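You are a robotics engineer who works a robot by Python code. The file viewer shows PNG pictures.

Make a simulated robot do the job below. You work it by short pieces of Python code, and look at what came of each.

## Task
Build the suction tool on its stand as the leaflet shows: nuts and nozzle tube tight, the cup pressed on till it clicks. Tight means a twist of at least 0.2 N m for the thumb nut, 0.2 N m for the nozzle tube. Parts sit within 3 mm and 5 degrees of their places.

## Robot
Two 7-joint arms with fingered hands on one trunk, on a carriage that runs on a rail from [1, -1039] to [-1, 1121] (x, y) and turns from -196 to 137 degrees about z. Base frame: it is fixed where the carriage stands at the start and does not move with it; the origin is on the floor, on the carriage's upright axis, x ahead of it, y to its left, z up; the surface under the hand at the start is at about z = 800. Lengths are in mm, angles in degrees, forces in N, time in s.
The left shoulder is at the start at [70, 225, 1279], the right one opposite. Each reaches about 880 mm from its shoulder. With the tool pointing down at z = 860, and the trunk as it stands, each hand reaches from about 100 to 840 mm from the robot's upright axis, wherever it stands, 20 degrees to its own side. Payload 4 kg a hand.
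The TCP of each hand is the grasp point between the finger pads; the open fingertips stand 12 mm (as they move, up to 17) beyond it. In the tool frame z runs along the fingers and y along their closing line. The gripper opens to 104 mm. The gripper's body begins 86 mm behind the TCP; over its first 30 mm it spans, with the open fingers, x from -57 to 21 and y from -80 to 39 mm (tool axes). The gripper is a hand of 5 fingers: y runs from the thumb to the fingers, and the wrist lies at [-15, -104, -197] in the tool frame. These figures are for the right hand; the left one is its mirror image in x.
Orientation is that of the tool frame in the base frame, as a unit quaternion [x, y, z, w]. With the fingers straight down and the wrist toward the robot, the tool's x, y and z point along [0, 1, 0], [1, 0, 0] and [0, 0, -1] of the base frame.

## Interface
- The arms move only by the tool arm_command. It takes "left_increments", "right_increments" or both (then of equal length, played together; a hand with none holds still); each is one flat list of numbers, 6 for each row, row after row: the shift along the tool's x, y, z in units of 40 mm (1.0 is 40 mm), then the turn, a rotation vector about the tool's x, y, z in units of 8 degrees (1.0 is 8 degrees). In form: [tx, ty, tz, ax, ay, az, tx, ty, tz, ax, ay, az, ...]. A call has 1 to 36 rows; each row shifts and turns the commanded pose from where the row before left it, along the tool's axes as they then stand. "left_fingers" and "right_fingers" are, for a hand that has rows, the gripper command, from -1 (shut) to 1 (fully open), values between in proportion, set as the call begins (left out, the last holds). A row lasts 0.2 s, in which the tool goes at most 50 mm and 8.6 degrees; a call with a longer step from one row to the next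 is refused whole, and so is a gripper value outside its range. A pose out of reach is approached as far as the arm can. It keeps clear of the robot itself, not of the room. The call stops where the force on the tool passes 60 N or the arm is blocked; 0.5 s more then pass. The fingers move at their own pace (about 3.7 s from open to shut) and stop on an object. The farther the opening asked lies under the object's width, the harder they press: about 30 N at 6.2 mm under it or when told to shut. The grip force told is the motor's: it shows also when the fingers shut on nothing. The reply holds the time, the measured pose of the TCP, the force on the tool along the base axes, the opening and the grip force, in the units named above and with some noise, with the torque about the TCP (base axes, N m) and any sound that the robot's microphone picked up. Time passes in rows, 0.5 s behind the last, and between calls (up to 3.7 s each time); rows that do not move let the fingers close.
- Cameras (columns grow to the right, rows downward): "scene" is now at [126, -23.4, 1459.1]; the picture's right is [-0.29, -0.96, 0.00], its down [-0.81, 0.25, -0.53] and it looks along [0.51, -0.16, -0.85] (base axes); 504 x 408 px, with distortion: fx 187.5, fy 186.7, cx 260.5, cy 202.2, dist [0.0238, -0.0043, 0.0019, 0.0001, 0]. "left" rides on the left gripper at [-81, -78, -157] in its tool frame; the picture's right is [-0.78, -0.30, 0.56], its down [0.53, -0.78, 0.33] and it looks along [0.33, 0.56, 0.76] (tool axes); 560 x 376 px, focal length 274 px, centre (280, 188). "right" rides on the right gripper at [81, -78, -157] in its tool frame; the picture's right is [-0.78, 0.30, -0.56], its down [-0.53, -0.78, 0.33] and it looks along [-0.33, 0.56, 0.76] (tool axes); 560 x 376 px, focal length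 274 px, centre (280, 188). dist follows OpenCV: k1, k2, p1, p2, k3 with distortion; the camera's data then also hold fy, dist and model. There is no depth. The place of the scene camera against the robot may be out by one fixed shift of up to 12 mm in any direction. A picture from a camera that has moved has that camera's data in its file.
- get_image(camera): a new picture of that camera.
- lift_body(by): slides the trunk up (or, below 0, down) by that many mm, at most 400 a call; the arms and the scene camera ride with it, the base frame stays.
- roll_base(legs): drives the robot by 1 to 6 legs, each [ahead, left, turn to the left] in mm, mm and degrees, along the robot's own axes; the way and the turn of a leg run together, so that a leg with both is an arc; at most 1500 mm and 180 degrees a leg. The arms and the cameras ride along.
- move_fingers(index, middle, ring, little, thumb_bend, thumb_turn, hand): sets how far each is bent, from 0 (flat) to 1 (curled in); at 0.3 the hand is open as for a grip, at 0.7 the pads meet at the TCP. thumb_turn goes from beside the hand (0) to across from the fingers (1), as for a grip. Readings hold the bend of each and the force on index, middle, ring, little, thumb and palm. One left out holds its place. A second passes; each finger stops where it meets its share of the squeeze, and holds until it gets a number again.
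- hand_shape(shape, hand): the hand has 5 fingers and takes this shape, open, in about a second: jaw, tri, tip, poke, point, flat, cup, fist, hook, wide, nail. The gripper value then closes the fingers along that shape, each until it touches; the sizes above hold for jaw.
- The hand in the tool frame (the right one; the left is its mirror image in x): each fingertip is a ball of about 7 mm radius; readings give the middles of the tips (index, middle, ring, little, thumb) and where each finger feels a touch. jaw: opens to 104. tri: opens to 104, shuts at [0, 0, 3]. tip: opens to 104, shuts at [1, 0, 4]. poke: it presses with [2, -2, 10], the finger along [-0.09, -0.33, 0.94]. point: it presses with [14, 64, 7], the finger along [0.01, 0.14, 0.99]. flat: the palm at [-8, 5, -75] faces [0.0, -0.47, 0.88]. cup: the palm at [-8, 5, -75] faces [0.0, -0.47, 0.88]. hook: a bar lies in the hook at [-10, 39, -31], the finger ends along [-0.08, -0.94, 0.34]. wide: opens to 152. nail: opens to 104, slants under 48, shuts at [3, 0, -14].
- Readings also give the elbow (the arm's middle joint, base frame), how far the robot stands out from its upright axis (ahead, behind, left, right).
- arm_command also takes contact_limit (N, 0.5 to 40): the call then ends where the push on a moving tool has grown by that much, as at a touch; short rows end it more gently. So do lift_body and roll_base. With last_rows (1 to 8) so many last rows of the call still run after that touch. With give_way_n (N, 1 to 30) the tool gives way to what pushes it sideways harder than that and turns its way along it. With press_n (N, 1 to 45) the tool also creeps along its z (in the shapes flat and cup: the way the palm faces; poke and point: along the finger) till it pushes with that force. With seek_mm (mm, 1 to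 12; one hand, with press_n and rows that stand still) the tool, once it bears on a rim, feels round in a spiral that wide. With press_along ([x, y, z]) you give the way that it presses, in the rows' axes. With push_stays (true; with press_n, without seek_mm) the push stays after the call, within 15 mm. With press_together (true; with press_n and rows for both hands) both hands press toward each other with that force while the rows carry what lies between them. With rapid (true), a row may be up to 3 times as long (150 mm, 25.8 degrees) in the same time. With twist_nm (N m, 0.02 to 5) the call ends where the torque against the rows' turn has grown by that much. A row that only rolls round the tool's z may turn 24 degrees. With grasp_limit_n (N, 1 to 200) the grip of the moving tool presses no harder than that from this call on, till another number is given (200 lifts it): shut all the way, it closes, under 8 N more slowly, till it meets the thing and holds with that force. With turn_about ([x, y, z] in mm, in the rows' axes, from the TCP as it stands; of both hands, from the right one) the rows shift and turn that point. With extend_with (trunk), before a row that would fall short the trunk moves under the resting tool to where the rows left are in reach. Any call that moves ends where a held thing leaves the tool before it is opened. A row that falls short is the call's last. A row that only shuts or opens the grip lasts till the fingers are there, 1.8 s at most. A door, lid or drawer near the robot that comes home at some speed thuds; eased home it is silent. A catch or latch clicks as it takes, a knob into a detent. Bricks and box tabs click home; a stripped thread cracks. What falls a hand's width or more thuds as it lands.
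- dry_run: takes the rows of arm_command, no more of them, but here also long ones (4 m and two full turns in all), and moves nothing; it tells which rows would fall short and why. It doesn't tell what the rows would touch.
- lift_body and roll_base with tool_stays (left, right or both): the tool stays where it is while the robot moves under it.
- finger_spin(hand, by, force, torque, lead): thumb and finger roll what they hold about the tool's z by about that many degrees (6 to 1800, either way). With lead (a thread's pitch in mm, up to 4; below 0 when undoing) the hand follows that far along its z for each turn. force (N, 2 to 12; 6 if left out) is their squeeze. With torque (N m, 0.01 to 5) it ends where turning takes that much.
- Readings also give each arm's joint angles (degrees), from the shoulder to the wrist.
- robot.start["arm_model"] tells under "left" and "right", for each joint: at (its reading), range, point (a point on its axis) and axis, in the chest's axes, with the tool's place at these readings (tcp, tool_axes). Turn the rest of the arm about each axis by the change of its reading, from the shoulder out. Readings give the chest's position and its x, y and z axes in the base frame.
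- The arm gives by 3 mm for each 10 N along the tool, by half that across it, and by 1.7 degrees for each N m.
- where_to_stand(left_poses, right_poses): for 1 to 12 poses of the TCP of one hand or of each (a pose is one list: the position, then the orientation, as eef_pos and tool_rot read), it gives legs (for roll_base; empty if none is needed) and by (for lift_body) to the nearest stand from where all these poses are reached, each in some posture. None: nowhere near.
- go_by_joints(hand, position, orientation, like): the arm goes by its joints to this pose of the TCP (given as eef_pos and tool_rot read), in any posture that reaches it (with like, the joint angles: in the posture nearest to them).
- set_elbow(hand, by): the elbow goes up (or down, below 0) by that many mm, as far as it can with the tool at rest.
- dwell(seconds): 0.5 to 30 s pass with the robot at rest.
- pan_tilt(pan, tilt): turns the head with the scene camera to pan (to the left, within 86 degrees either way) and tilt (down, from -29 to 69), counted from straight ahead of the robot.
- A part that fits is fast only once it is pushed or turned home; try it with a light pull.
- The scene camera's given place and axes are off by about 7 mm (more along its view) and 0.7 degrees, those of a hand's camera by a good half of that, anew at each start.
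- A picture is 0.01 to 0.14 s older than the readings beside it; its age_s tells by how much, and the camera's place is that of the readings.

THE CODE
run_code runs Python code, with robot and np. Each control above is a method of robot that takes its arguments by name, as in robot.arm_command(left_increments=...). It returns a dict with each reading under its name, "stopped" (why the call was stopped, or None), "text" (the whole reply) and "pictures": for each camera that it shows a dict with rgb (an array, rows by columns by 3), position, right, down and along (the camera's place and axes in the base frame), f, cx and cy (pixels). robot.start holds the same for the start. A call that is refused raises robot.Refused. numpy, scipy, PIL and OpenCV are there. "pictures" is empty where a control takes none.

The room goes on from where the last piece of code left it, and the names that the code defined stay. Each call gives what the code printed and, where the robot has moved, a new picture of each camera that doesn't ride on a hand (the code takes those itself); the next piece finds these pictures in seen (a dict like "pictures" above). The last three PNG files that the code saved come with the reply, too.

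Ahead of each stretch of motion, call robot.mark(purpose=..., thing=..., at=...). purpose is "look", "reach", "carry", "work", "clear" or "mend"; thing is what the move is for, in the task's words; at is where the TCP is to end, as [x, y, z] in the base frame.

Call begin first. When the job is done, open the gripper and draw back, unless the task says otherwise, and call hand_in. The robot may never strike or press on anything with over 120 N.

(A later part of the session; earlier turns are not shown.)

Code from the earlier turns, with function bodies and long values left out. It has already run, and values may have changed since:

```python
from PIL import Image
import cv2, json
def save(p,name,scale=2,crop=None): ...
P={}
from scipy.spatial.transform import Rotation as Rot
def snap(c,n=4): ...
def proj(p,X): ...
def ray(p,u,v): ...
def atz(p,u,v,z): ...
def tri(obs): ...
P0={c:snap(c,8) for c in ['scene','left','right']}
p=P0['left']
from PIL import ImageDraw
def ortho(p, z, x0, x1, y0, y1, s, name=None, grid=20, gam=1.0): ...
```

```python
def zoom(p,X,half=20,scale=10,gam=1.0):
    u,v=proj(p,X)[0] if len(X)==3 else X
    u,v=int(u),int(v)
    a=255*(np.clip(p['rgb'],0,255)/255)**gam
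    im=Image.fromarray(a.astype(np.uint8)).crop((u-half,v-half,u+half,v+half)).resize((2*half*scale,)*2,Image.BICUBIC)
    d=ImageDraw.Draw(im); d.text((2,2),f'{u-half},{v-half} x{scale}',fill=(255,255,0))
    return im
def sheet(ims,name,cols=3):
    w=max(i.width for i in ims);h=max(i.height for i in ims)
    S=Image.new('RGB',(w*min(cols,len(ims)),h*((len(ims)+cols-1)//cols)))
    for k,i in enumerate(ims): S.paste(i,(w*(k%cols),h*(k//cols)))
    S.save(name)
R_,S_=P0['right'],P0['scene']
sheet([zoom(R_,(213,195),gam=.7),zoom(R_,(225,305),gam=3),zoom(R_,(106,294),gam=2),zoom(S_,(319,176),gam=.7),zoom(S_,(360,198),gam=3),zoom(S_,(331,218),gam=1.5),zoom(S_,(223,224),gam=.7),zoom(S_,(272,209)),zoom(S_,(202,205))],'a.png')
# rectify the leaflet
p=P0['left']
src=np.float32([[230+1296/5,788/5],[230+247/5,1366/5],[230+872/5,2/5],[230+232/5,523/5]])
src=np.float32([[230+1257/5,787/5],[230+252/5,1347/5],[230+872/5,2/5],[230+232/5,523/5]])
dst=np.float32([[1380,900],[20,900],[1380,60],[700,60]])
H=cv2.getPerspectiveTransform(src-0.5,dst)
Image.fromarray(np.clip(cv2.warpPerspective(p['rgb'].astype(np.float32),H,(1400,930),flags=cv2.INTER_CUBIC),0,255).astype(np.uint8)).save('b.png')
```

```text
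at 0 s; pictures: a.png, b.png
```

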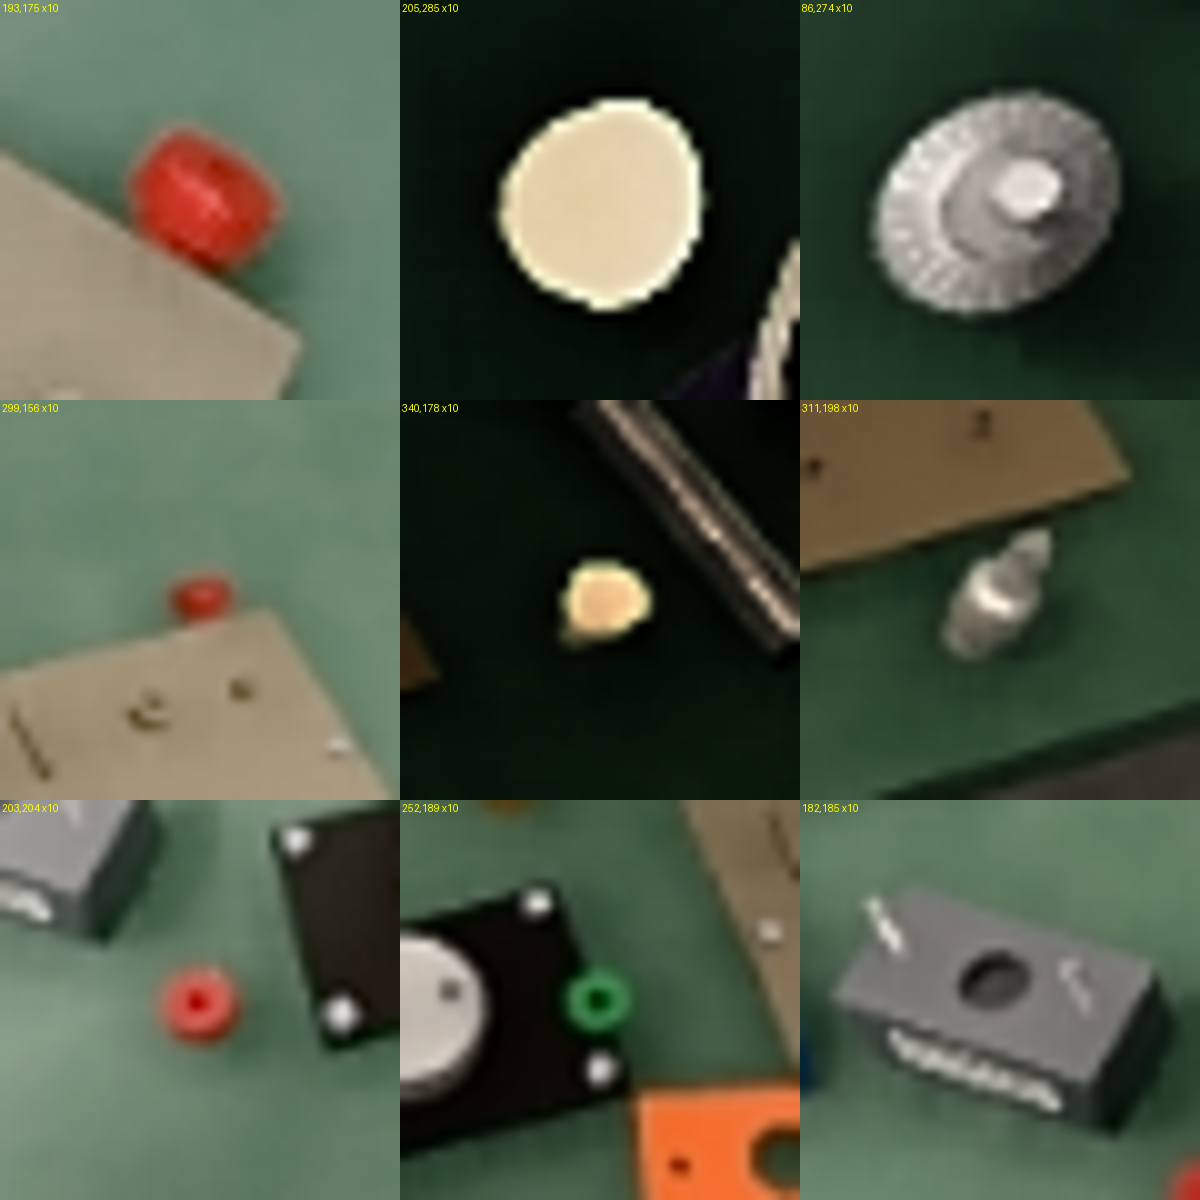

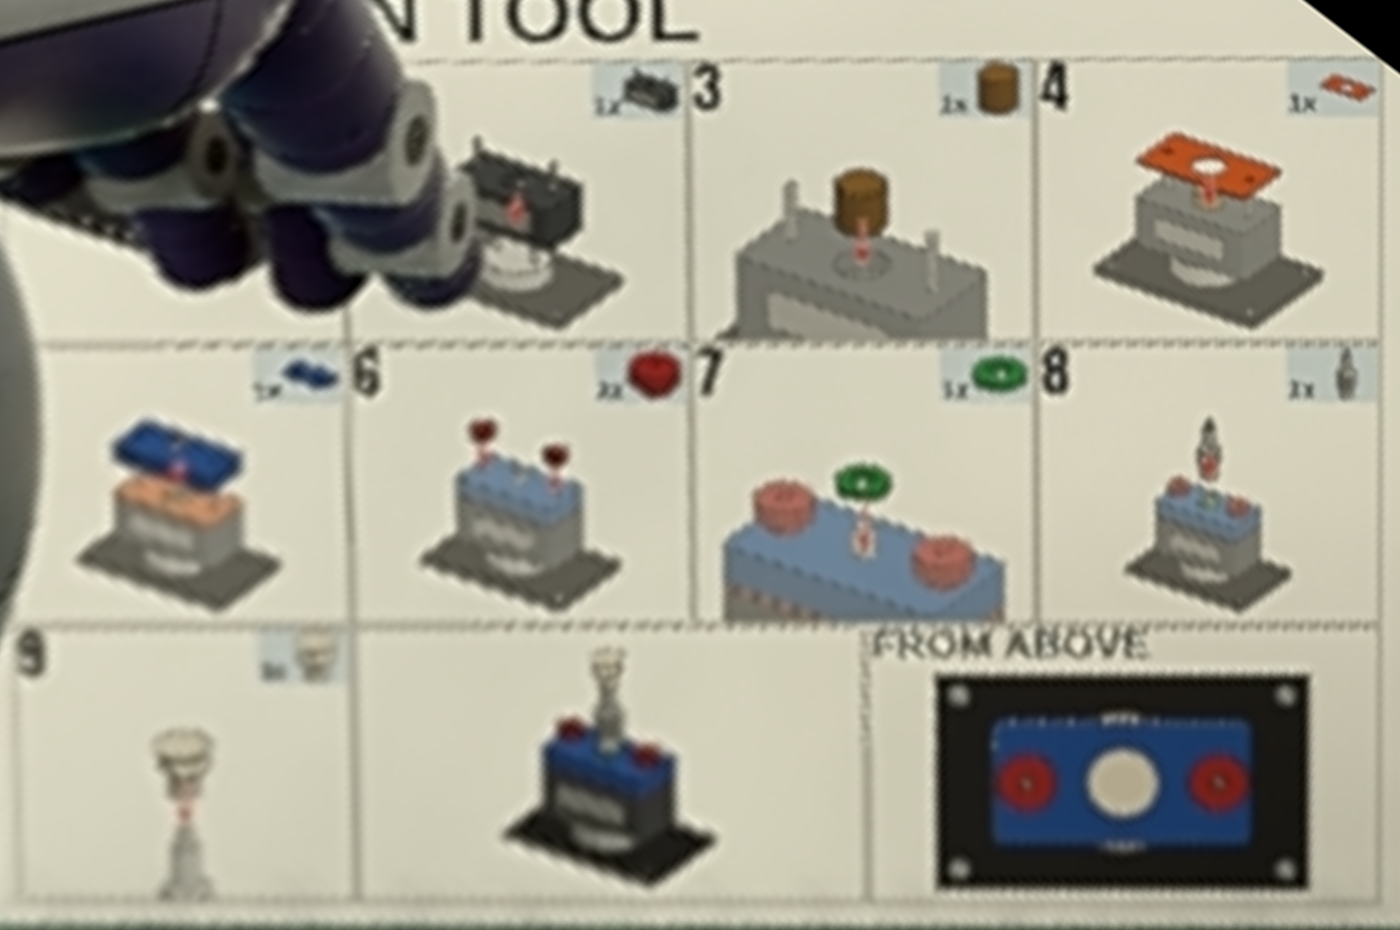

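```python
L_=P0['left']
def o2p(p,x,y,z=800): return tuple(proj(p,[x,y,z])[0])
def sc(px,py): return (S_,)+o2p(S_,700-py/2,260-px/2)
def lf(px,py): return (L_,)+o2p(L_,750-py/3,260-px/3)
def rt(px,py): return (R_,)+o2p(R_,700-py/3,-80-px/3)
for n,o in dict(hole=[sc(342,227),lf(485,552)],c1=[sc(215,202),lf(282,514)],c2=[sc(472,250),lf(687,589)],c3=[sc(398,346),lf(576,733)],s1=[sc(255,117),lf(320,458)],s2=[sc(402,230),lf(558,637)],
   bh=[sc(121,240),lf(162,517)],scr=[sc(576,348),lf(861,660)],fl=[sc(723,409),lf(1081,793)],filt=[sc(882,192),lf(1323,449)],filt3=[sc(882,192),lf(1323,449),rt(242,290)],scr2=[sc(861,347),rt(237,515)],ring=[sc(878,452),rt(259,676)],tsc=[sc(1035,431),rt(501,642)],gh=[sc(1051,648),rt(535,967)],tube=[sc(1352,626),rt(869,1004)]).items(): print(n,*tri(o))
from scipy.spatial.transform import Slerp
R0=Rot.from_matrix(np.array([[0,1,0],[1,0,0],[0,0,-1.]]).T)
def yawR(a,tilt=None):
    return Rot.from_euler('z',a,degrees=True)*R0
last={'r':robot.start}
def pose(h,r=None):
    r=r or last['r']
    return np.array(r[h+'_eef_pos'],float),Rot.from_quat(r[h+'_tool_rot'])
def rows_from(poses):
    rows=[]
    for (p,R),(q,Q) in zip(poses[:-1],poses[1:]):
        rows+=list(R.inv().apply(q-p)/40)+list(np.degrees((R.inv()*Q).as_rotvec())/8)
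    return [float(x) for x in rows]
def path(start,wps,v=40,w=7.5,n=None,ease=True,blend=0.12):
    # smooth path through waypoints [(pos,Rot)], corners rounded
    pts=[start]+[(np.array(a,float),b) for a,b in wps]
    c=[max(np.linalg.norm(b[0]-a[0])/v,np.degrees((a[1].inv()*b[1]).magnitude())/w,1e-3) for a,b in zip(pts[:-1],pts[1:])]
    s=np.r_[0,np.cumsum(c)];T=s[-1]
    N=n or int(np.ceil(T+(2 if ease else 0)))
    wv=np.ones(N)
    if ease and N>=3:
        if N>=5: wv[[0,-1]]=.33; wv[[1,-2]]=.72
        else: wv[[0,-1]]=.55
    t=np.r_[0,np.cumsum(wv)]/wv.sum()*T
    sl=Slerp(s,Rot.concatenate([p[1] for p in pts])); PP=np.array([p[0] for p in pts])
    out=[]
    for ti in t:
        ti=min(ti,T); hw=min(blend*T,1.2,ti,T-ti); tt=np.linspace(ti-hw,ti+hw,9)
        out.append((np.array([np.interp(tt,s,PP[:,k]).mean() for k in range(3)]),sl(ti)))
    return out
def show(r,h):
    print('t',r['time_s'],'stopped:',r['stopped'])
    for hh in ([h] if isinstance(h,str) else h):
        p,R=pose(hh,r); e=(R*R0.inv()).as_euler('ZYX',degrees=True)
        print(hh,'pos',p,'ypr',e,'F',r[hh+'_ft_force'],'M',r[hh+'_wrist_torque'],'open',r[hh+'_opening'],'grip',r[hh+'_grip_force'],'ff',r[hh+'_finger forces'])
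        print('  tips',r[hh+'_fingertips'],'q',r[hh+'_joint angles'])
    std=set(robot.start.keys())
    for k,v in r.items():
        if k not in std: print('  ',k,':',v)
    for l in r['text'].split('\n'):
        if l.split(':')[0] not in r: print('  >',l)
print(robot.dry_run(left_increments=rows_from(path(pose('left'),[([564,83,930],yawR(-38.8)),([564,83,825],yawR(-38.8)),([564,83,880],yawR(-38.8)),([483,-97,870],yawR(0))])))['text'])
print(robot.dry_run(right_increments=rows_from(path(pose('right'),[([588,-172,930],yawR(30)),([588,-172,820],yawR(30)),([588,-172,920],yawR(30)),([483,-97,900],yawR(20))])))['text'])
print(robot.get_image(camera='left').keys())
```

```text
hole [564.41  84.86 832.64] [array([-0.4, -0.1]), array([ 1., -0.])]
c1 [575.66 145.76 834.76] [array([-0.7, -0.2]), array([1.6, 0. ])]
c2 [553.1   22.54 832.61] [array([-0.2, -0. ]), array([ 0.7, -0.1])]
c3 [508.18  57.69 831.36] [array([-0.2, -0. ]), array([ 0.6, -0. ])]
s1 [589.86 118.63 867.85] [array([-0.6, -0.2]), array([ 1.5, -0. ])]
s2 [538.81  51.67 866.98] [array([-0.3, -0. ]), array([ 0.8, -0.1])]
bh [576.43 199.25 807.29] [array([-0.6, -0.2]), array([1.3, 0. ])]
scr [529.65 -27.2  794.28] [array([-0.2,  0. ]), array([ 0.6, -0.1])]
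fl [487.48 -99.85 814.24] [array([0., 0.]), array([-0.1, -0. ])]
filt [ 599.75 -179.74  805.84] [array([ 0., -0.]), array([-0.1,  0. ])]
filt3 [ 592.89 -174.18  821.35] [array([-0.7, -0.7]), array([0.9, 4.5]), array([4. , 1.4])]
scr2 [ 519.47 -166.52  815.92] [array([-0.3, -0.5]), array([-0.5,  1.6])]
ring [ 467.27 -174.28  817.51] [array([-0.3, -0.5]), array([-0.5,  1.7])]
tsc [ 478.71 -251.43  815.46] [array([-0.4, -0.5]), array([-0.4,  1.7])]
gh [ 374.82 -261.24  808.92] [array([-0.5, -0.4]), array([-0.3,  1.9])]
tube [ 358.32 -367.74  878.57] [array([-0.7, -0.5]), array([-0. ,  2.6])]
every row is in reach
left fingertips at the last pose, as now bent (base frame): [[541.0, -103.0, 868.0], [542.0, -86.0, 867.0], [543.0, -69.0, 871.0], [540.0, -54.0, 890.0], [424.0, -97.0, 869.0]]
right hand would fall short: row 10, 11, 12, 13 (row 10: joint 1, 2 at its end (1 is at the shoulder); short by 12.0 mm and 1.0 degrees; another posture of the arm reaches the last pose; with extend_with the robot looks for a place from which the rows are in reach)
right fingertips at the last pose, as now bent (base frame): [[535.0, -71.0, 897.0], [542.0, -86.0, 896.0], [548.0, -102.0, 900.0], [551.0, -117.0, 919.0], [427.0, -116.0, 898.0]]
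dict_keys(['stopped', 'text', 'taken', 'pictures'])
at 0 s; pictures: scene
```

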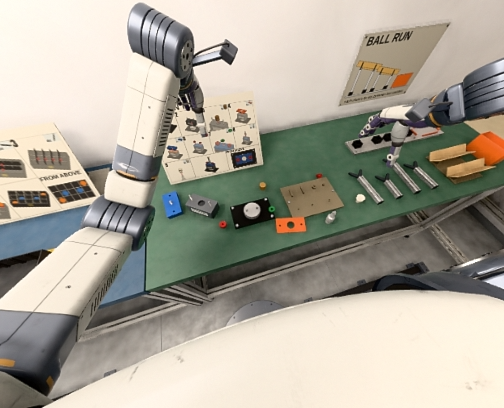

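```python
V={}  # stored views
def go(h,wps,fingers=None,v=40,w=7.5,n=None,ease=True,still=0,start=None,quiet=False,blend=0.12,**kw):
    ps=path(start or pose(h),wps,v,w,n,ease,blend)
    rows=rows_from(ps)+[0.0]*6*still
    a={h+'_increments':rows}
    if fingers is not None: a[h+'_fingers']=float(fingers)
    r=robot.arm_command(**a,**kw); last['r']=r
    if not quiet: show(r,h)
    return r
def hold(h,n=2,fingers=None,quiet=False,**kw):
    a={h+'_increments':[0.0]*6*n}
    if fingers is not None: a[h+'_fingers']=float(fingers)
    r=robot.arm_command(**a,**kw); last['r']=r
    if not quiet: show(r,h)
    return r
def op(mm): return mm/52-1
def view(name,h,n=6,scale=2.5,fn='a.png'):
    p=snap(h,n); p['hand']=h; p['r']=last['r']; V[name]=p
    if fn: save(p,fn,scale)
    return p
for c in P0: P0[c]['hand']=c; P0[c]['r']=robot.start
V['L0']=L_;V['R0']=R_;V['S0']=S_
robot.mark(purpose='reach',thing='grey body',at=[564,83,930])
r=go('left',[([564,83,930],yawR(-38))],fingers=op(84))
print(r['text'])
view('L1','left');view('S1','scene',fn='b.png')
```

```text
t 2.1 stopped: None
left pos [565.1  81.  931.4] ypr [-38.15   0.05   0.15] F [0.3, -0.9, 0.1] M [0.0, -0.04, 0.0] open 82.7 grip 0.1 ff [0.0, 0.0, 0.0, 0.1, 0.0, 0.1]
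  tips [[-5.8, 48.7, 3.4], [11.3, 49.6, 3.9], [26.4, 50.1, -0.2], [42.8, 49.5, -16.5], [-0.3, -48.8, 2.6]] q [37.7, 28.2, -44.6, 100.7, 41.2, -70.9, 8.7]
   left joints allow a turn about the tool's z of : [180.0, -90.0]
time_s: 2.1
left_eef_pos: [565.1, 81.0, 931.4]
left_tool_rot: [0.899, 0.437, 0.001, -0.001]
left_ft_force: [0.3, -0.9, 0.1]
left_wrist_torque: [0.0, -0.04, 0.0]
left_opening: 82.7
left_grip_force: 0.1
left_shape: jaw
left_bend: [0.38, 0.38, 0.38, 0.38, 0.38, 0.98]
left_finger forces: [0.0, 0.0, 0.0, 0.1, 0.0, 0.1]
left_fingertips: [[-5.8, 48.7, 3.4], [11.3, 49.6, 3.9], [26.4, 50.1, -0.2], [42.8, 49.5, -16.5], [-0.3, -48.8, 2.6]]
left_joint angles: [37.7, 28.2, -44.6, 100.7, 41.2, -70.9, 8.7]
left_elbow: [267.9, 374.2, 1047.0]
right_eef_pos: [416.0, -431.2, 1111.2]
right_tool_rot: [0.708, 0.707, 0.0, 0.0]
right_ft_force: [-0.8, -0.2, 0.1]
right_wrist_torque: [0.01, -0.01, -0.01]
right_opening: 103.8
right_grip_force: 0.0
right_shape: jaw
right_bend: [0.3, 0.3, 0.3, 0.3, 0.3, 0.97]
right_finger forces: [0.1, 0.0, 0.1, 0.0, 0.0, 0.1]
right_fingertips: [[6.6, 57.7, 3.1], [-10.2, 59.5, 3.6], [-28.0, 59.2, -0.4], [-43.9, 57.1, -18.7], [-0.5, -58.3, 3.0]]
right_joint angles: [-4.4, 146.6, -33.6, 127.5, 45.9, 1.7, 88.2]
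right_elbow: [107.4, -423.1, 1555.2]
left joints allow a turn about the tool's z of: [180.0, -90.0]
trunk travel left (down, up): [-774.0, 166.0]
robot x, y, heading: [-0.5, 1.9, 0.0]
stands out: [640.0, 228.0, 1341.0, 1259.0]
chest position: [0.9, -0.2, 1281.0]
chest axes: [[1.0, 0.0, 0.0], [0.0, 1.0, 0.0001], [0.0, -0.0001, 1.0]]
head pan, tilt: [-17.2, 58.0]
at 2 s; pictures: scene, a.png, b.png
```

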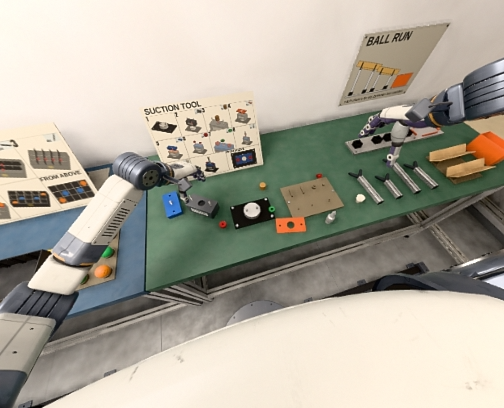

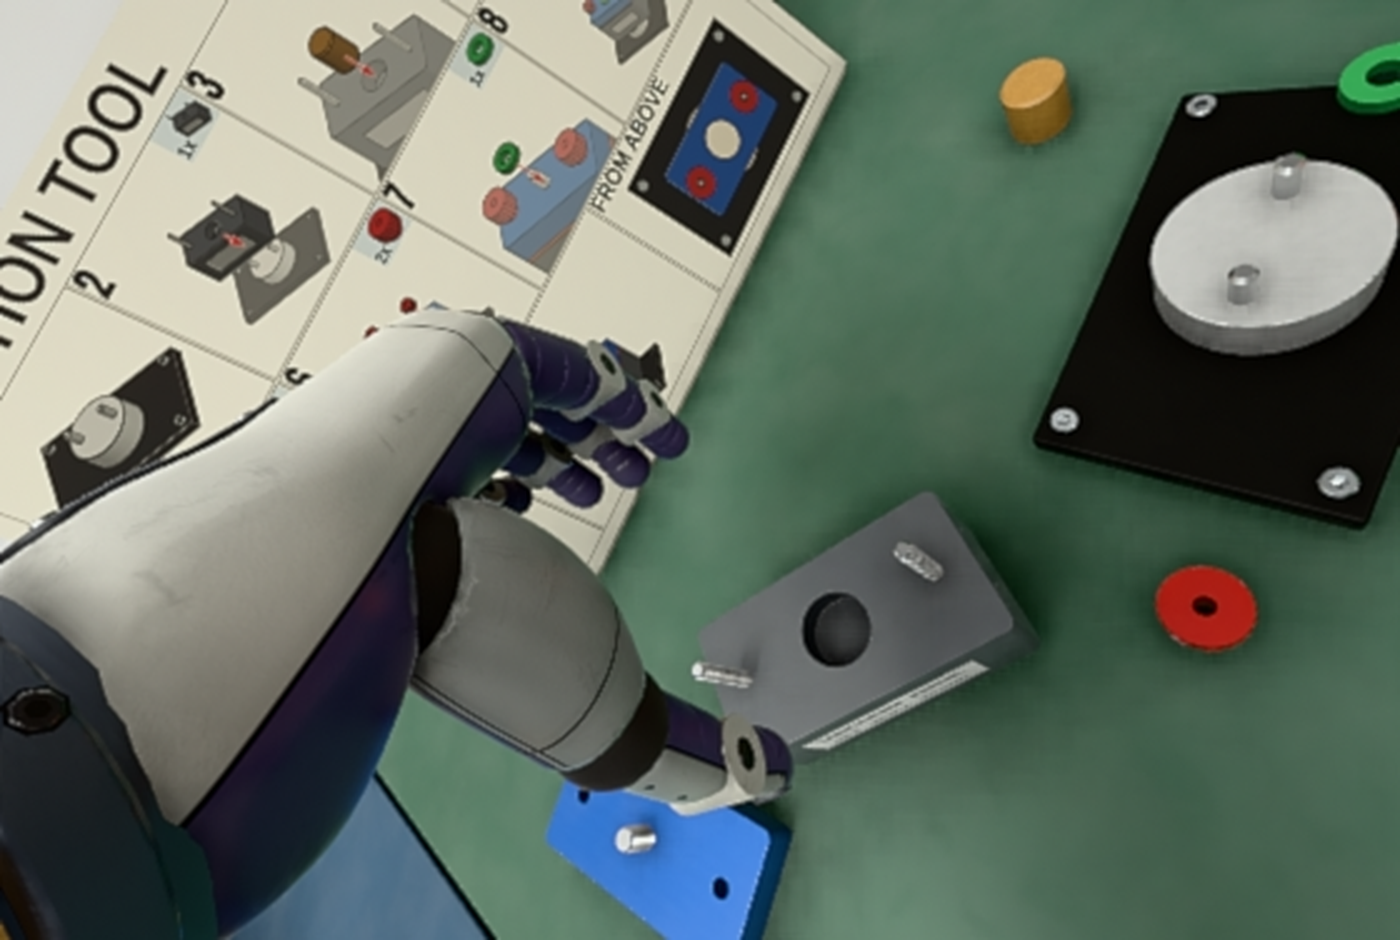

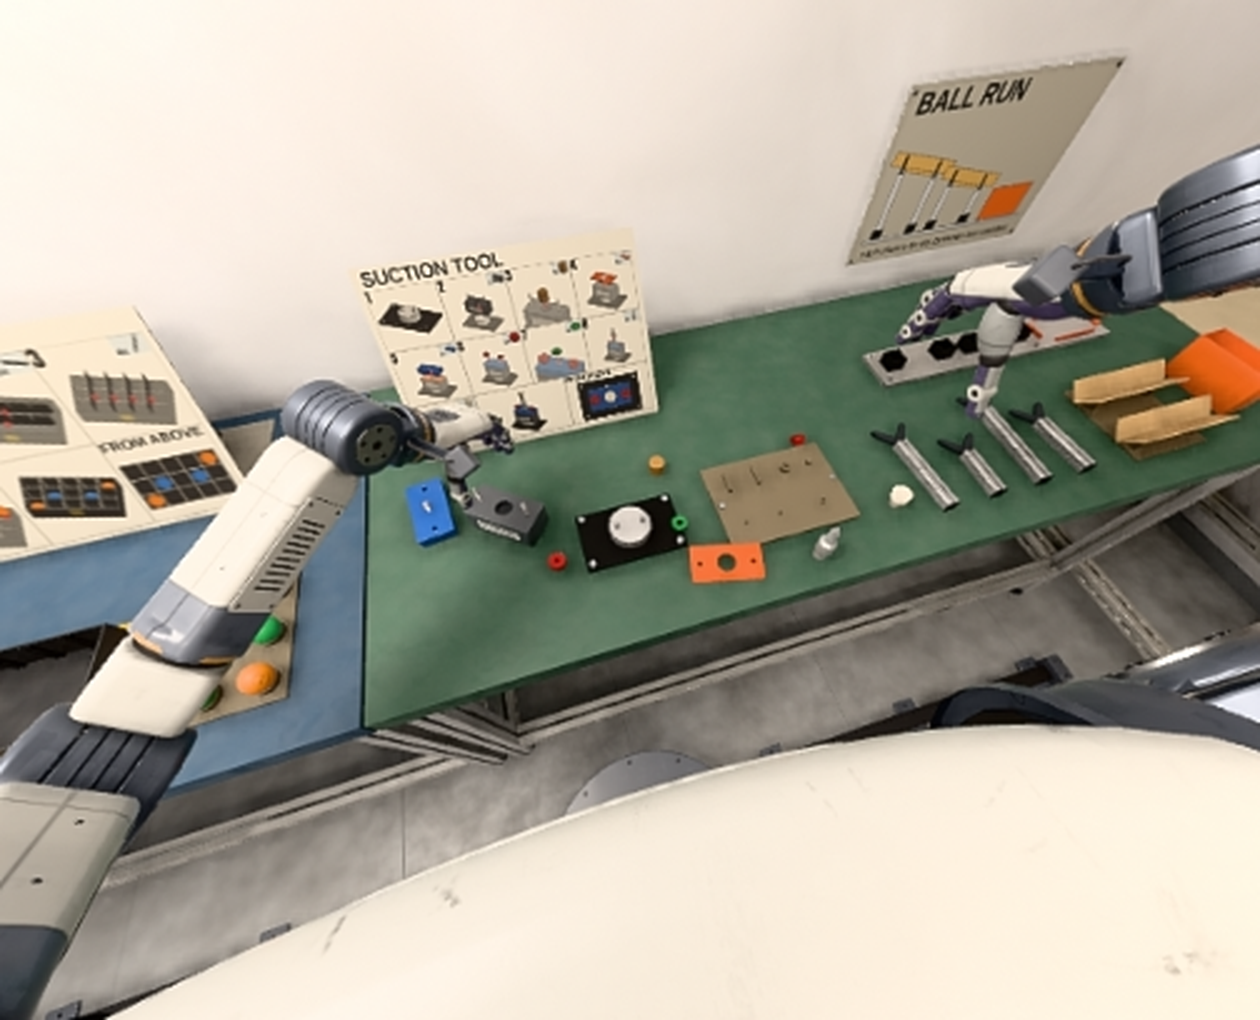

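```python
from scipy.ndimage import map_coordinates, gaussian_filter1d
from scipy.optimize import least_squares
def samp(p,uv):
    uv=np.asarray(uv)
    return np.stack([map_coordinates(p['rgb'][...,c],[uv[...,1]-.5,uv[...,0]-.5],order=1,mode='nearest') for c in range(3)],-1)
def edges(p,uv,nrm,rng=3,thr=4,fn=None,sign=0):
    t=np.arange(-rng,rng+.01,.125)
    S=samp(p,uv[:,None,:]+t[None,:,None]*nrm[:,None,:])
    if fn is not None: S=fn(S)[...,None]
    G=gaussian_filter1d(S,5,axis=1,order=1,mode='nearest')*8
    g=np.linalg.norm(G,axis=2) if not sign else sign*G.sum(2)
    k=g.argmax(1); H,W=p['rgb'].shape[:2]
    out=uv+t[k][:,None]*nrm
    ok=(g.max(1)>thr)&(k>3)&(k<len(t)-4)&(out[:,0]>2)&(out[:,0]<W-2)&(out[:,1]>2)&(out[:,1]<H-2)
    return out[ok]
def rays(p,uv):
    uv=np.atleast_2d(np.asarray(uv,float))
    if 'dist' in p:
        K=np.array([[p['f'],0,p['cx']],[0,p['fy'],p['cy']],[0,0,1]])
        xy=cv2.undistortPoints(uv[:,None,:].copy(),K,np.array(p['dist']))[:,0]
    else: xy=(uv-[p['cx'],p['cy']])/p['f']
    return xy[:,:1]*p['right']+xy[:,1:]*p['down']+p['along']
def back(p,uv,z):
    d=rays(p,uv); return p['position']+d*((z-p['position'][2])/d[:,2])[:,None]
def circ3(c,r,a): return np.array(c,float)+r*np.stack([np.cos(a),np.sin(a),0*a],1)
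DBG={}
def fitcirc(p,u,v,z,r,arc=(0,360),rng=3,fn=None,sign=0,thr=4,fixr=False,it=3):
    c=back(p,[u,v],z)[0]; a=np.radians(np.linspace(arc[0],arc[1],48))
    for i in range(it):
        uv=proj(p,circ3(c,r,a)); tg=proj(p,circ3(c,r,a+.01))-uv
        n=np.stack([tg[:,1],-tg[:,0]],1); n/=np.linalg.norm(n,axis=1)[:,None]
        n*=np.sign(((uv-proj(p,c))*n).sum(1))[:,None]
        e=edges(p,uv,n,rng if i==0 else min(rng,2),thr,fn,sign); X=back(p,e,z)
        s=least_squares(lambda q:np.hypot(X[:,0]-q[0],X[:,1]-q[1])-(r if fixr else q[2]),[c[0],c[1],r],loss='cauchy',f_scale=.3)
        c=np.r_[s.x[:2],z]; r=s.x[2]
    DBG.setdefault(id(p),[]).append(e)
    return proj(p,c)[0],r,c,np.median(abs(s.fun))
def fitline(p,a,b,rng=3,thr=3,fn=None,sign=0,lo=.1,hi=.9):
    a=np.array(a,float);b=np.array(b,float)
    t=np.linspace(lo,hi,40)[:,None]; d=(b-a)/np.linalg.norm(b-a); n=np.array([d[1],-d[0]])
    e=edges(p,a+t*(b-a),np.tile(n,(40,1)),rng,thr,fn,sign)
    s_=(e-a)@d; o=(e-a)@n
    s=least_squares(lambda q:o-q[0]-q[1]*s_,[np.median(o),0],loss='cauchy',f_scale=.3)
    DBG.setdefault(id(p),[]).append(e)
    L=np.linalg.norm(b-a)
    return np.cross(np.r_[a+n*s.x[0],1],np.r_[b+n*(s.x[0]+s.x[1]*L),1])
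def isect(l,m):
    x=np.cross(l,m); return x[:2]/x[2]
def quad(p,cs,spans=None,**k):
    cs=np.array(cs,float); spans=spans or [(.1,.9)]*4
    ls=[fitline(p,cs[i],cs[(i+1)%4],lo=spans[i][0],hi=spans[i][1],**k) for i in range(4)]
    return [isect(ls[i-1],ls[i]) for i in range(4)]
OBS={}
def ob(vn,name,uv,s=0.4): OBS[(vn,name)]=(np.array(uv,float),s)
def obc(vn,name,u,v,z,r,s=0.3,**k):
    uv,r,c,e=fitcirc(V[vn],u,v,z,r,**k); ob(vn,name,uv,s); print(vn,name,uv,'r %.2f'%r,c,'e %.2f'%e)
def dbg(vn,fn='a.png',scale=2.5,crop=None,gam=1,curves=(),p=None):
    p=p or V[vn]; H,W=p['rgb'].shape[:2]; crop=crop or (0,0,W,H)
    im=Image.fromarray((255*(np.clip(p['rgb'],0,255)/255)**gam).astype(np.uint8)).crop(crop)
    im=im.resize((int(im.width*scale),int(im.height*scale)),Image.BICUBIC); d=ImageDraw.Draw(im)
    for e in DBG.get(id(p),[]):
        for q in (e-crop[:2])*scale: d.point(tuple(q),fill=(255,255,0))
    for (v_,n),(uv,s) in OBS.items():
        if v_==vn:
            x,y=(uv-crop[:2])*scale; d.line([(x-4,y),(x+4,y)],fill=(255,0,255)); d.line([(x,y-4),(x,y+4)],fill=(255,0,255)); d.text((x+5,y+3),n,fill=(0,255,255))
    for c in curves:
        for q in (np.asarray(c)-crop[:2])*scale: d.ellipse([q[0]-.8,q[1]-.8,q[0]+.8,q[1]+.8],fill=(0,255,255))
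    d.text((2,2),f'{crop[:2]} x{scale}',fill=(255,255,0))
    if fn: im.save(fn)
    return im
k=1/2.5
obc('L1','sFL',1064*k,420*k,807,5); obc('L1','sNL',1338*k,483*k,807,5); obc('L1','sFR',1200*k,106*k,807,5)
obc('L1','flange',1277*k,243*k,822,32,arc=(-130,60))
obc('L1','pocket',838*k,629*k,838,14); obc('L1','nut1',1206*k,606*k,815,13); obc('L1','filt',1034*k,84*k,825,13)
obc('L1','bh',721*k,888*k,812,3.5)
obc('L0','sFL',1121*k,841*k,807,5); obc('L0','flange',*lf(1081,793)[1:],822,32,arc=(-80,110)); obc('L0','pocket',899*k,849*k,838,14); obc('L0','filt',1315*k,607*k,825,13,arc=(-150,30)); obc('L0','bh',761*k,884*k,812,3.5,rng=2)
obc('R0','sFR',95*k,310*k,807,5); obc('R0','filt',189*k,236*k,825,13); obc('R0','ring',32*k,381*k,811,12.5); obc('R0','tsc',198*k,447*k,805,4.5); obc('R0','tsc2',501*k,610*k,805,4.5); obc('R0','gh',72*k,619*k,805,3.5)
for n,(px,py,z,r_) in dict(sFL=(576,348,807,5),sFR=(861,347,807,5),sNL=(576,511,807,5),sNR=(860,512,807,5),flange=(723,409,822,32),pocket=(342,227,838,14),nut1=(474,466,815,13),filt=(882,192,825,13),ring=(878,452,811,12.5)).items():
    obc('S0',n,*sc(px,py)[1:],z,r_,rng=1.5)
ob('S0','tsc',sc(1035,431)[1:]);ob('S0','gh',sc(1051,648)[1:]);ob('S0','bh',sc(121,240)[1:]); ob('S0','tsc2',(299+33.7,156+34.7))
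ob('L0','lfR',(230+1296/5,788/5),.7);ob('L1','lfR',(847*k,63*k),.7);ob('R0','lfR',(372*k,190*k),.7);ob('S0','lfR',(150+680/6,85+478/6),.7)
cs=quad(V['L1'],np.array([[696,632],[931,488],[1019,622],[770,762]])*k,spans=[(.1,.9),(.1,.9),(.05,.8),(.4,.95)])
for i,c in enumerate(cs): ob('L1','bc%d'%i,c,.4 if i<3 else 1.5)
cs=quad(V['L0'],[lf(393,371)[1:],lf(688,589)[1:],lf(576,733)[1:],lf(281,514)[1:]],rng=2)
for i,c in enumerate(cs): ob('L0','bc%d'%i,c)
dbg('L1','a.png',4,(200,0,560,376));dbg('L0','b.png',5,(270,210,560,376))
```

```text
L1 sFL [425.71 167.99] r 4.85 [528.79 -36.   807.  ] e 0.13
L1 sNL [535.41 193.1 ] r 4.84 [445.84 -35.41 807.  ] e 0.10
L1 sFR [480.36  42.14] r 5.04 [ 528.38 -181.07  807.  ] e 0.18
L1 flange [505.63  96.3 ] r 32.73 [ 487.57 -110.23  822.  ] e 0.07
L1 pocket [334.24 251.67] r 14.07 [566.28  76.91 838.  ] e 0.09
L1 nut1 [481.79 242.41] r 13.01 [465.3   17.62 815.  ] e 0.09
L1 filt [412.65  33.29] r 13.28 [ 593.61 -181.99  825.  ] e 0.13
L1 bh [288.31 355.44] r 3.68 [577.73 193.61 812.  ] e 0.01
L0 sFL [448.17 336.87] r 4.84 [530.06 -27.8  807.  ] e 0.12
L0 flange [528.33 354.13] r 32.84 [488.8  -99.47 822.  ] e 0.09
L0 pocket [359.54 339.93] r 14.06 [564.62  84.36 838.  ] e 0.15
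L0 filt [525.5 242.4] r 13.16 [ 597.49 -175.99  825.  ] e 0.07
L0 bh [304.4  353.69] r 3.12 [576.93 198.86 812.  ] e 0.02
R0 sFR [ 38.22 123.47] r 4.92 [ 525.79 -161.53  807.  ] e 0.15
R0 filt [75.7  94.22] r 12.78 [ 589.09 -170.49  825.  ] e 0.21
R0 ring [ 13.   152.45] r 12.62 [ 471.59 -170.42  811.  ] e 0.06
R0 tsc [ 79.48 178.46] r 4.45 [ 484.62 -247.9   805.  ] e 0.07
R0 tsc2 [200.99 244.04] r 4.09 [ 483.62 -452.37  805.  ] e 0.26
R0 gh [ 29.13 247.81] r 3.58 [ 377.4  -259.31  805.  ] e 0.08
S0 sFL [232.72 207.99] r 4.74 [521.45 -28.58 807.  ] e 0.24
S0 sFR [265.81 199.35] r 4.99 [ 521.65 -168.53  807.  ] e 0.05
S0 sNL [237.15 225.3 ] r 5.08 [441.71 -27.93 807.  ] e 0.48
S0 sNR [272.   215.92] r 5.44 [ 440.71 -167.68  807.  ] e 0.49
S0 flange [252.03 209.71] r 32.57 [482.44 -98.79 822.  ] e 0.26
S0 pocket [201.51 203.14] r 13.39 [559.92  82.47 838.  ] e 0.29
S0 nut1 [222.82 224.06] r 12.69 [458.81  22.48 815.  ] e 0.03
S0 filt [262.74 184.81] r 13.09 [ 584.53 -174.85  825.  ] e 0.52
S0 ring [271.87 209.01] r 13.01 [ 468.38 -176.48  811.  ] e 0.41
at 2 s; pictures: a.png, b.png
```

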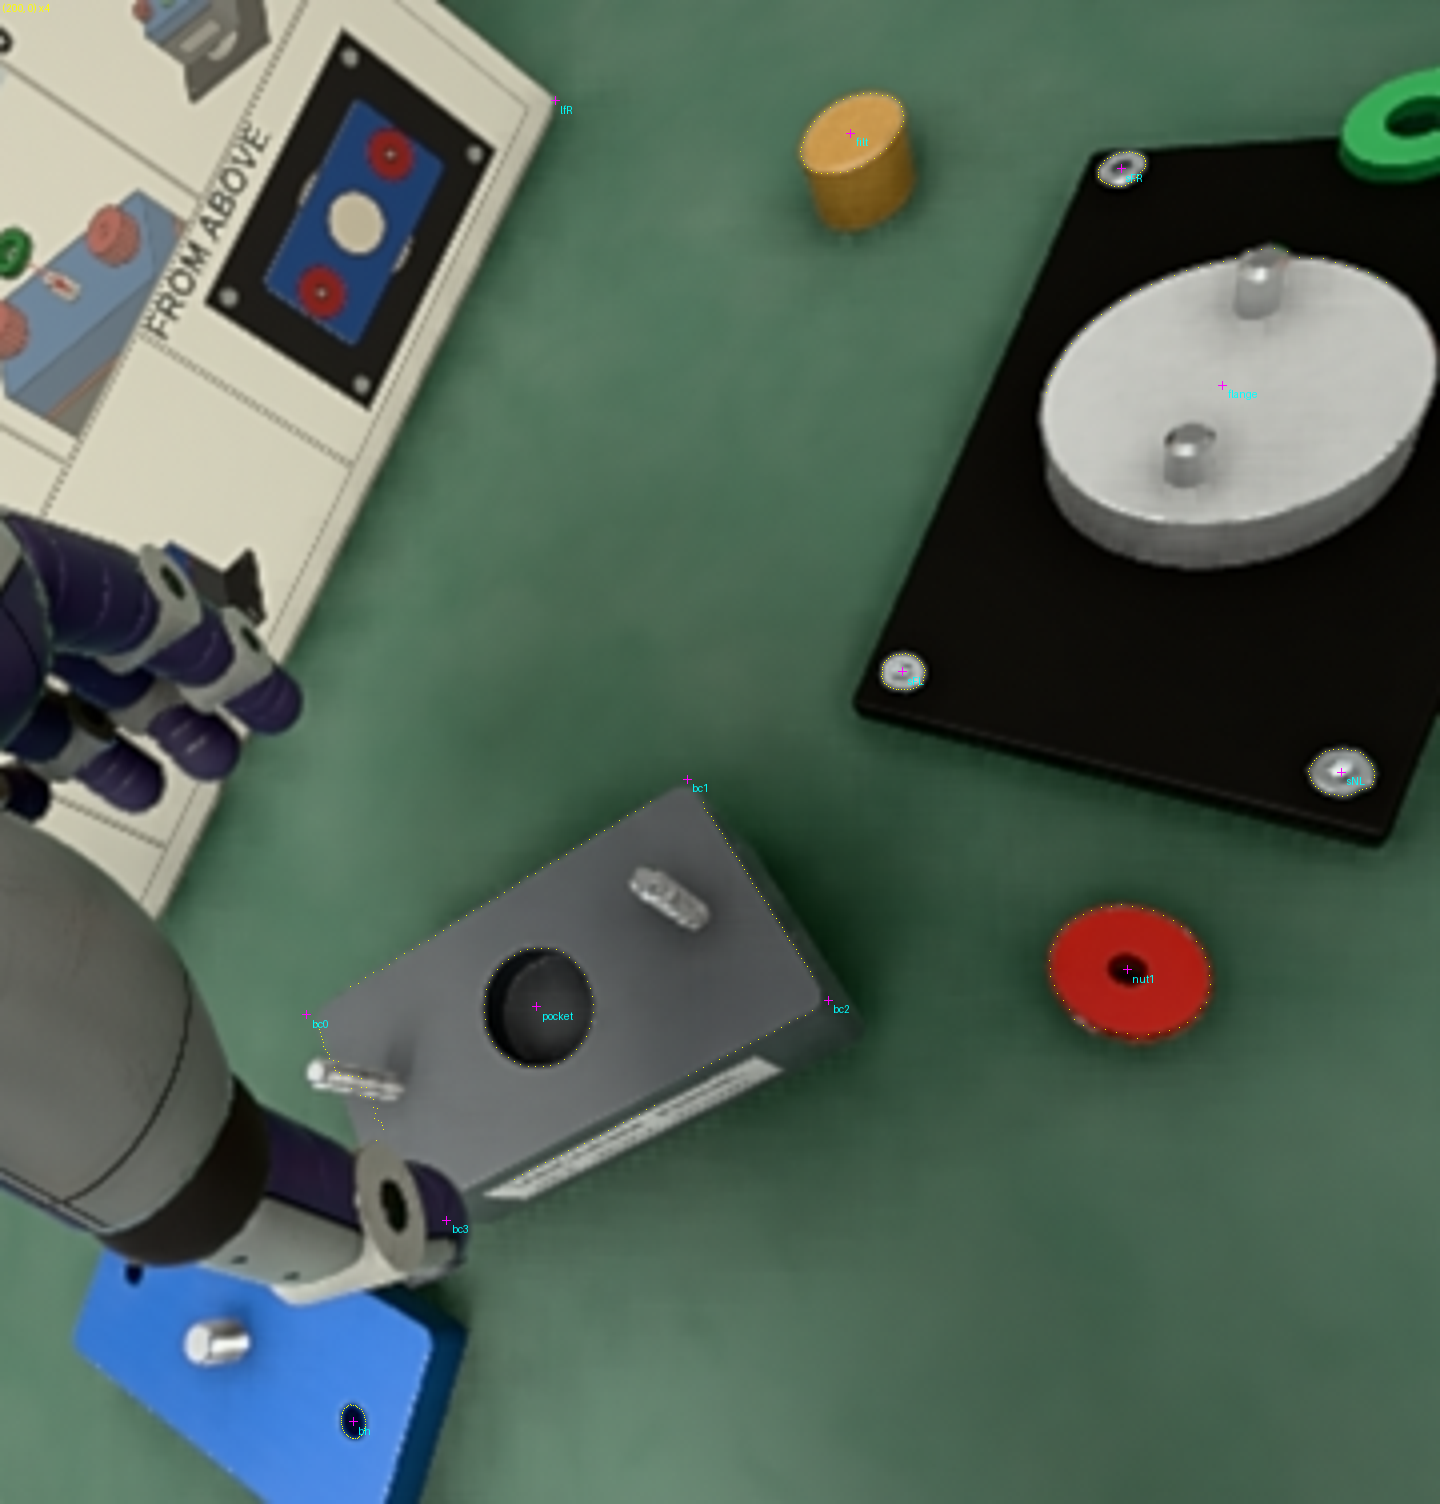

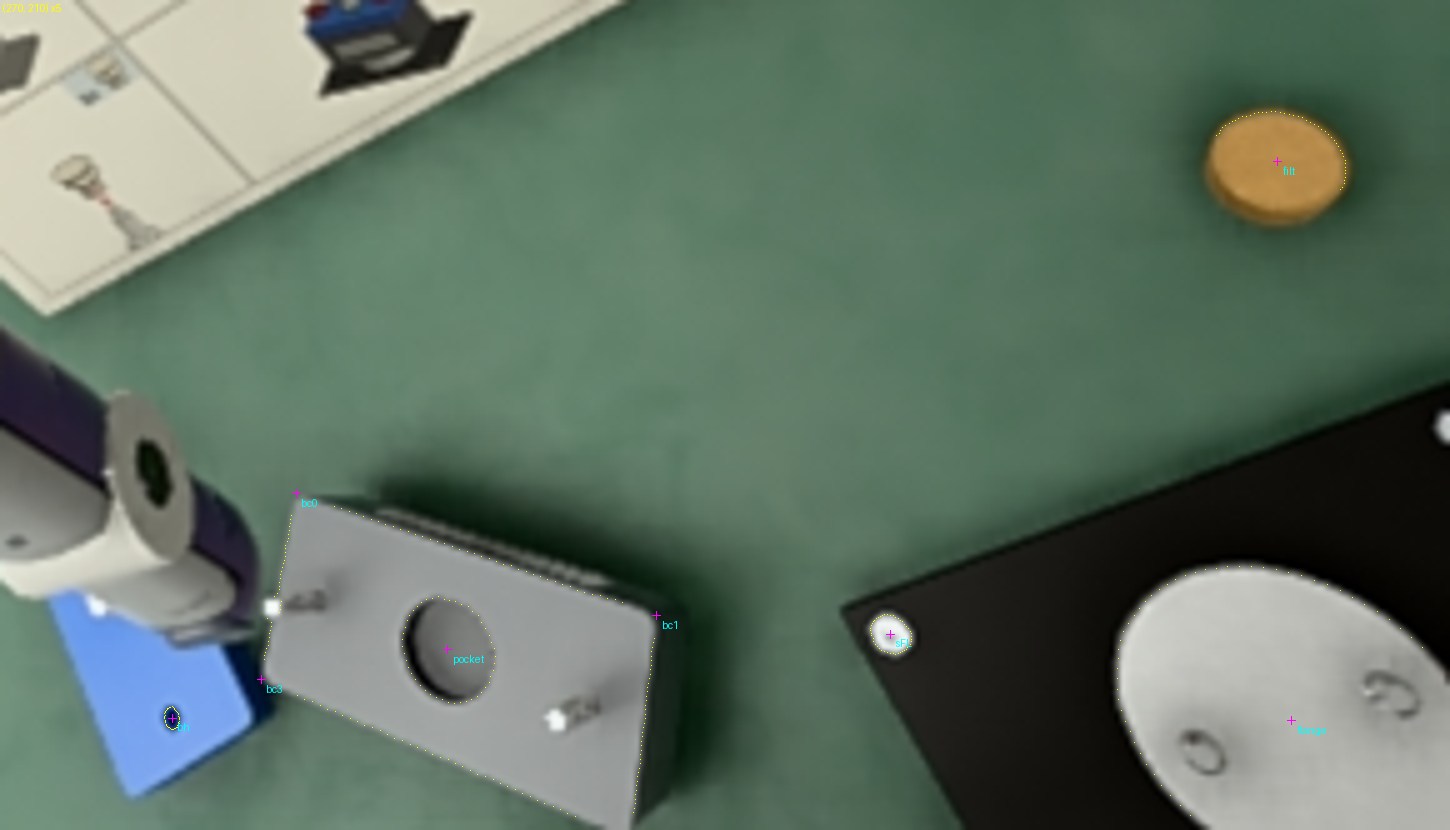

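```python
del OBS[('L1','bc0')],OBS[('L1','bc3')]
CAL={c:np.zeros(6) for c in ['left','right','scene']}
PT={}; VC={}
def corr(p,c=None,d=None):
    c=CAL[p['hand']] if c is None else c
    M=np.stack([p['right'],p['down'],p['along']],1); U,_,Wt=np.linalg.svd(M); M=U@Wt
    q=dict(p); q['position']=p['position']+M@c[:3]; M2=M@Rot.from_rotvec(np.radians(c[3:])).as_matrix()
    if d is not None:
        q['position']=q['position']+d[:3]; M2=Rot.from_rotvec(np.radians(d[3:])).as_matrix()@M2
    q['right'],q['down'],q['along']=M2.T
    return q
def C(vn): return corr(V[vn],None,VC.get(vn))
EXTRA=[]  # functions (pts,cams)->residual list
def BA(verbose=True):
    names=sorted({n for v,n in OBS}); vs=sorted({v for v,n in OBS})
    for n in names:
        if n not in PT:
            o=[(C(v),*OBS[(v,n)][0]) for v in vs if (v,n) in OBS]
            PT[n]=tri(o)[0] if len(o)>1 else back(o[0][0],o[0][1:],820)[0]
    cs=['left','right','scene']
    x0=np.r_[np.concatenate([CAL[c] for c in cs]),np.zeros(6*len(vs)),np.concatenate([PT[n] for n in names])]
    byv={v:[n for n in names if (v,n) in OBS] for v in vs}
    def un(x):
        cal={c:x[6*i:6*i+6] for i,c in enumerate(cs)}; vc={v:x[18+6*i:24+6*i] for i,v in enumerate(vs)}
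        o=18+6*len(vs); return cal,vc,{n:x[o+3*i:o+3*i+3] for i,n in enumerate(names)}
    def res(x):
        cal,vc,pt=un(x); out=[]
        cams={v:corr(V[v],cal[V[v]['hand']],vc[v]) for v in vs}
        for v in vs:
            e=((proj(cams[v],[pt[n] for n in byv[v]])-[OBS[(v,n)][0] for n in byv[v]])/np.array([OBS[(v,n)][1] for n in byv[v]])[:,None]).ravel()
            out.append(np.sign(e)*np.sqrt(4*np.log1p(e*e/4)))
            out.append(vc[v]/[.25,.25,.25,.05,.05,.05])
        for c in cs: out.append(cal[c]/([7,7,9,.6,.6,.6] if c=='scene' else [3,3,4,.35,.35,.35]))
        for f in EXTRA: out.append(np.ravel(f(pt,cams)))
        out.append((x[18+6*len(vs):]-x0[18+6*len(vs):])/200)
        return np.concatenate(out)
    s=least_squares(res,x0); cal,vc,pt=un(s.x); CAL.update(cal);VC.update(vc);PT.update(pt)
    sd=un(np.sqrt(np.diag(np.linalg.inv(s.jac.T@s.jac))))
    print('cost',2*s.cost,'n',len(OBS))
    for c in cs: print(c,CAL[c],'+-',sd[0][c])
    for n in names:
        if verbose is True or (verbose and n in verbose): print(n,PT[n],'+-',sd[2][n],{v:round(float(np.linalg.norm(proj(C(v),PT[n])[0]-OBS[(v,n)][0])),1) for v in vs if (v,n) in OBS})
def ex1(pt,cams):
    a,b,c,d=pt['sFL'],pt['sFR'],pt['sNL'],pt['sNR']
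    return np.r_[(a[2]-b[2])/.2,(a[2]-c[2])/.2,(a+d-b-c)/.3,((a+d)/2-pt['flange'])[:2]/.3,(pt['tsc'][2]-pt['tsc2'][2])/.3,[(pt['bc%d'%i][2]-pt['pocket'][2])/.4 for i in range(4)]]
EXTRA.append(ex1)
BA()
def tips(r,h):
    p,R=pose(h,r); return p+R.apply(np.array(r[h+'_fingertips']))
def ball(p,X,r=7):
    d=X-p['position']; d/=np.linalg.norm(d); a=np.cross(d,[0,0,1.]); a/=np.linalg.norm(a); b=np.cross(d,a); t=np.linspace(0,2*np.pi,30)[:,None]
    return proj(p,X+r*(np.cos(t)*a+np.sin(t)*b))
sheet([dbg(v,None,3.5,(200,130,340,360),.7,[ball(C(v),X) for X in tips(V[v]['r'],V[v]['hand'])]) for v in ['L0','L1','R0']],'a.png')
```

```text
cost 17.518602895265765 n 42
left [ 0.16  4.72 -1.68 -0.32  0.06 -0.03] +- [2.13 1.94 2.61 0.19 0.23 0.21]
right [ 1.27  0.29  0.82 -0.02  0.14 -0.  ] +- [2.45 2.43 2.86 0.29 0.26 0.27]
scene [-2.88 -3.75 -2.98  0.1   0.08 -0.19] +- [4.51 4.88 3.49 0.37 0.32 0.25]
bc0 [612.13 108.83 850.88] +- [1.45 1.65 3.12] {'L0': 0.0}
bc1 [546.28  21.14 850.87] +- [1.5  1.49 3.1 ] {'L0': 0.1, 'L1': 0.1}
bc2 [501.74  54.43 850.95] +- [1.54 1.52 3.11] {'L0': 0.3, 'L1': 0.2}
bc3 [567.61 142.99 850.88] +- [1.5  1.67 3.12] {'L0': 0.0}
bh [568.36 193.68 823.78] +- [1.56 1.6  3.48] {'L0': 0.0, 'L1': 0.0, 'S0': 0.1}
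filt [ 590.   -173.59  826.11] +- [1.83 1.75 3.1 ] {'L0': 0.5, 'L1': 0.3, 'R0': 0.2, 'S0': 0.3}
flange [483.21 -97.27 832.52] +- [1.75 1.71 3.01] {'L0': 0.1, 'L1': 0.1, 'S0': 0.2}
gh [ 378.05 -262.83  810.59] +- [2.25 2.09 4.49] {'R0': 0.0, 'S0': 0.1}
lfR [ 720.38 -218.8   804.1 ] +- [2.32 2.03 3.66] {'L0': 0.4, 'L1': 0.6, 'R0': 0.1, 'S0': 0.1}
nut1 [461.87  23.67 818.85] +- [1.64 1.67 4.03] {'L1': 0.0, 'S0': 0.1}
pocket [556.73  81.75 850.88] +- [1.41 1.44 3.1 ] {'L0': 0.2, 'L1': 0.1, 'S0': 0.1}
ring [ 470.91 -175.46  817.39] +- [2.04 1.97 3.65] {'R0': 0.0, 'S0': 0.0}
sFL [523.23 -27.16 815.03] +- [1.55 1.56 3.04] {'L0': 0.2, 'L1': 0.1, 'S0': 0.2}
sFR [ 523.43 -167.37  815.01] +- [1.84 1.77 3.04] {'L1': 0.1, 'R0': 0.2, 'S0': 0.1}
sNL [442.98 -27.06 815.03] +- [1.72 1.74 3.05] {'L1': 0.0, 'S0': 0.0}
sNR [ 443.16 -167.25  814.99] +- [2.02 1.94 3.06] {'S0': 0.2}
tsc [ 482.43 -252.72  815.56] +- [2.24 2.04 4.65] {'R0': 0.0, 'S0': 0.1}
tsc2 [ 481.48 -452.51  815.56] +- [2.77 2.78 4.66] {'R0': 0.1, 'S0': 0.4}
at 2 s; pictures: a.png
```

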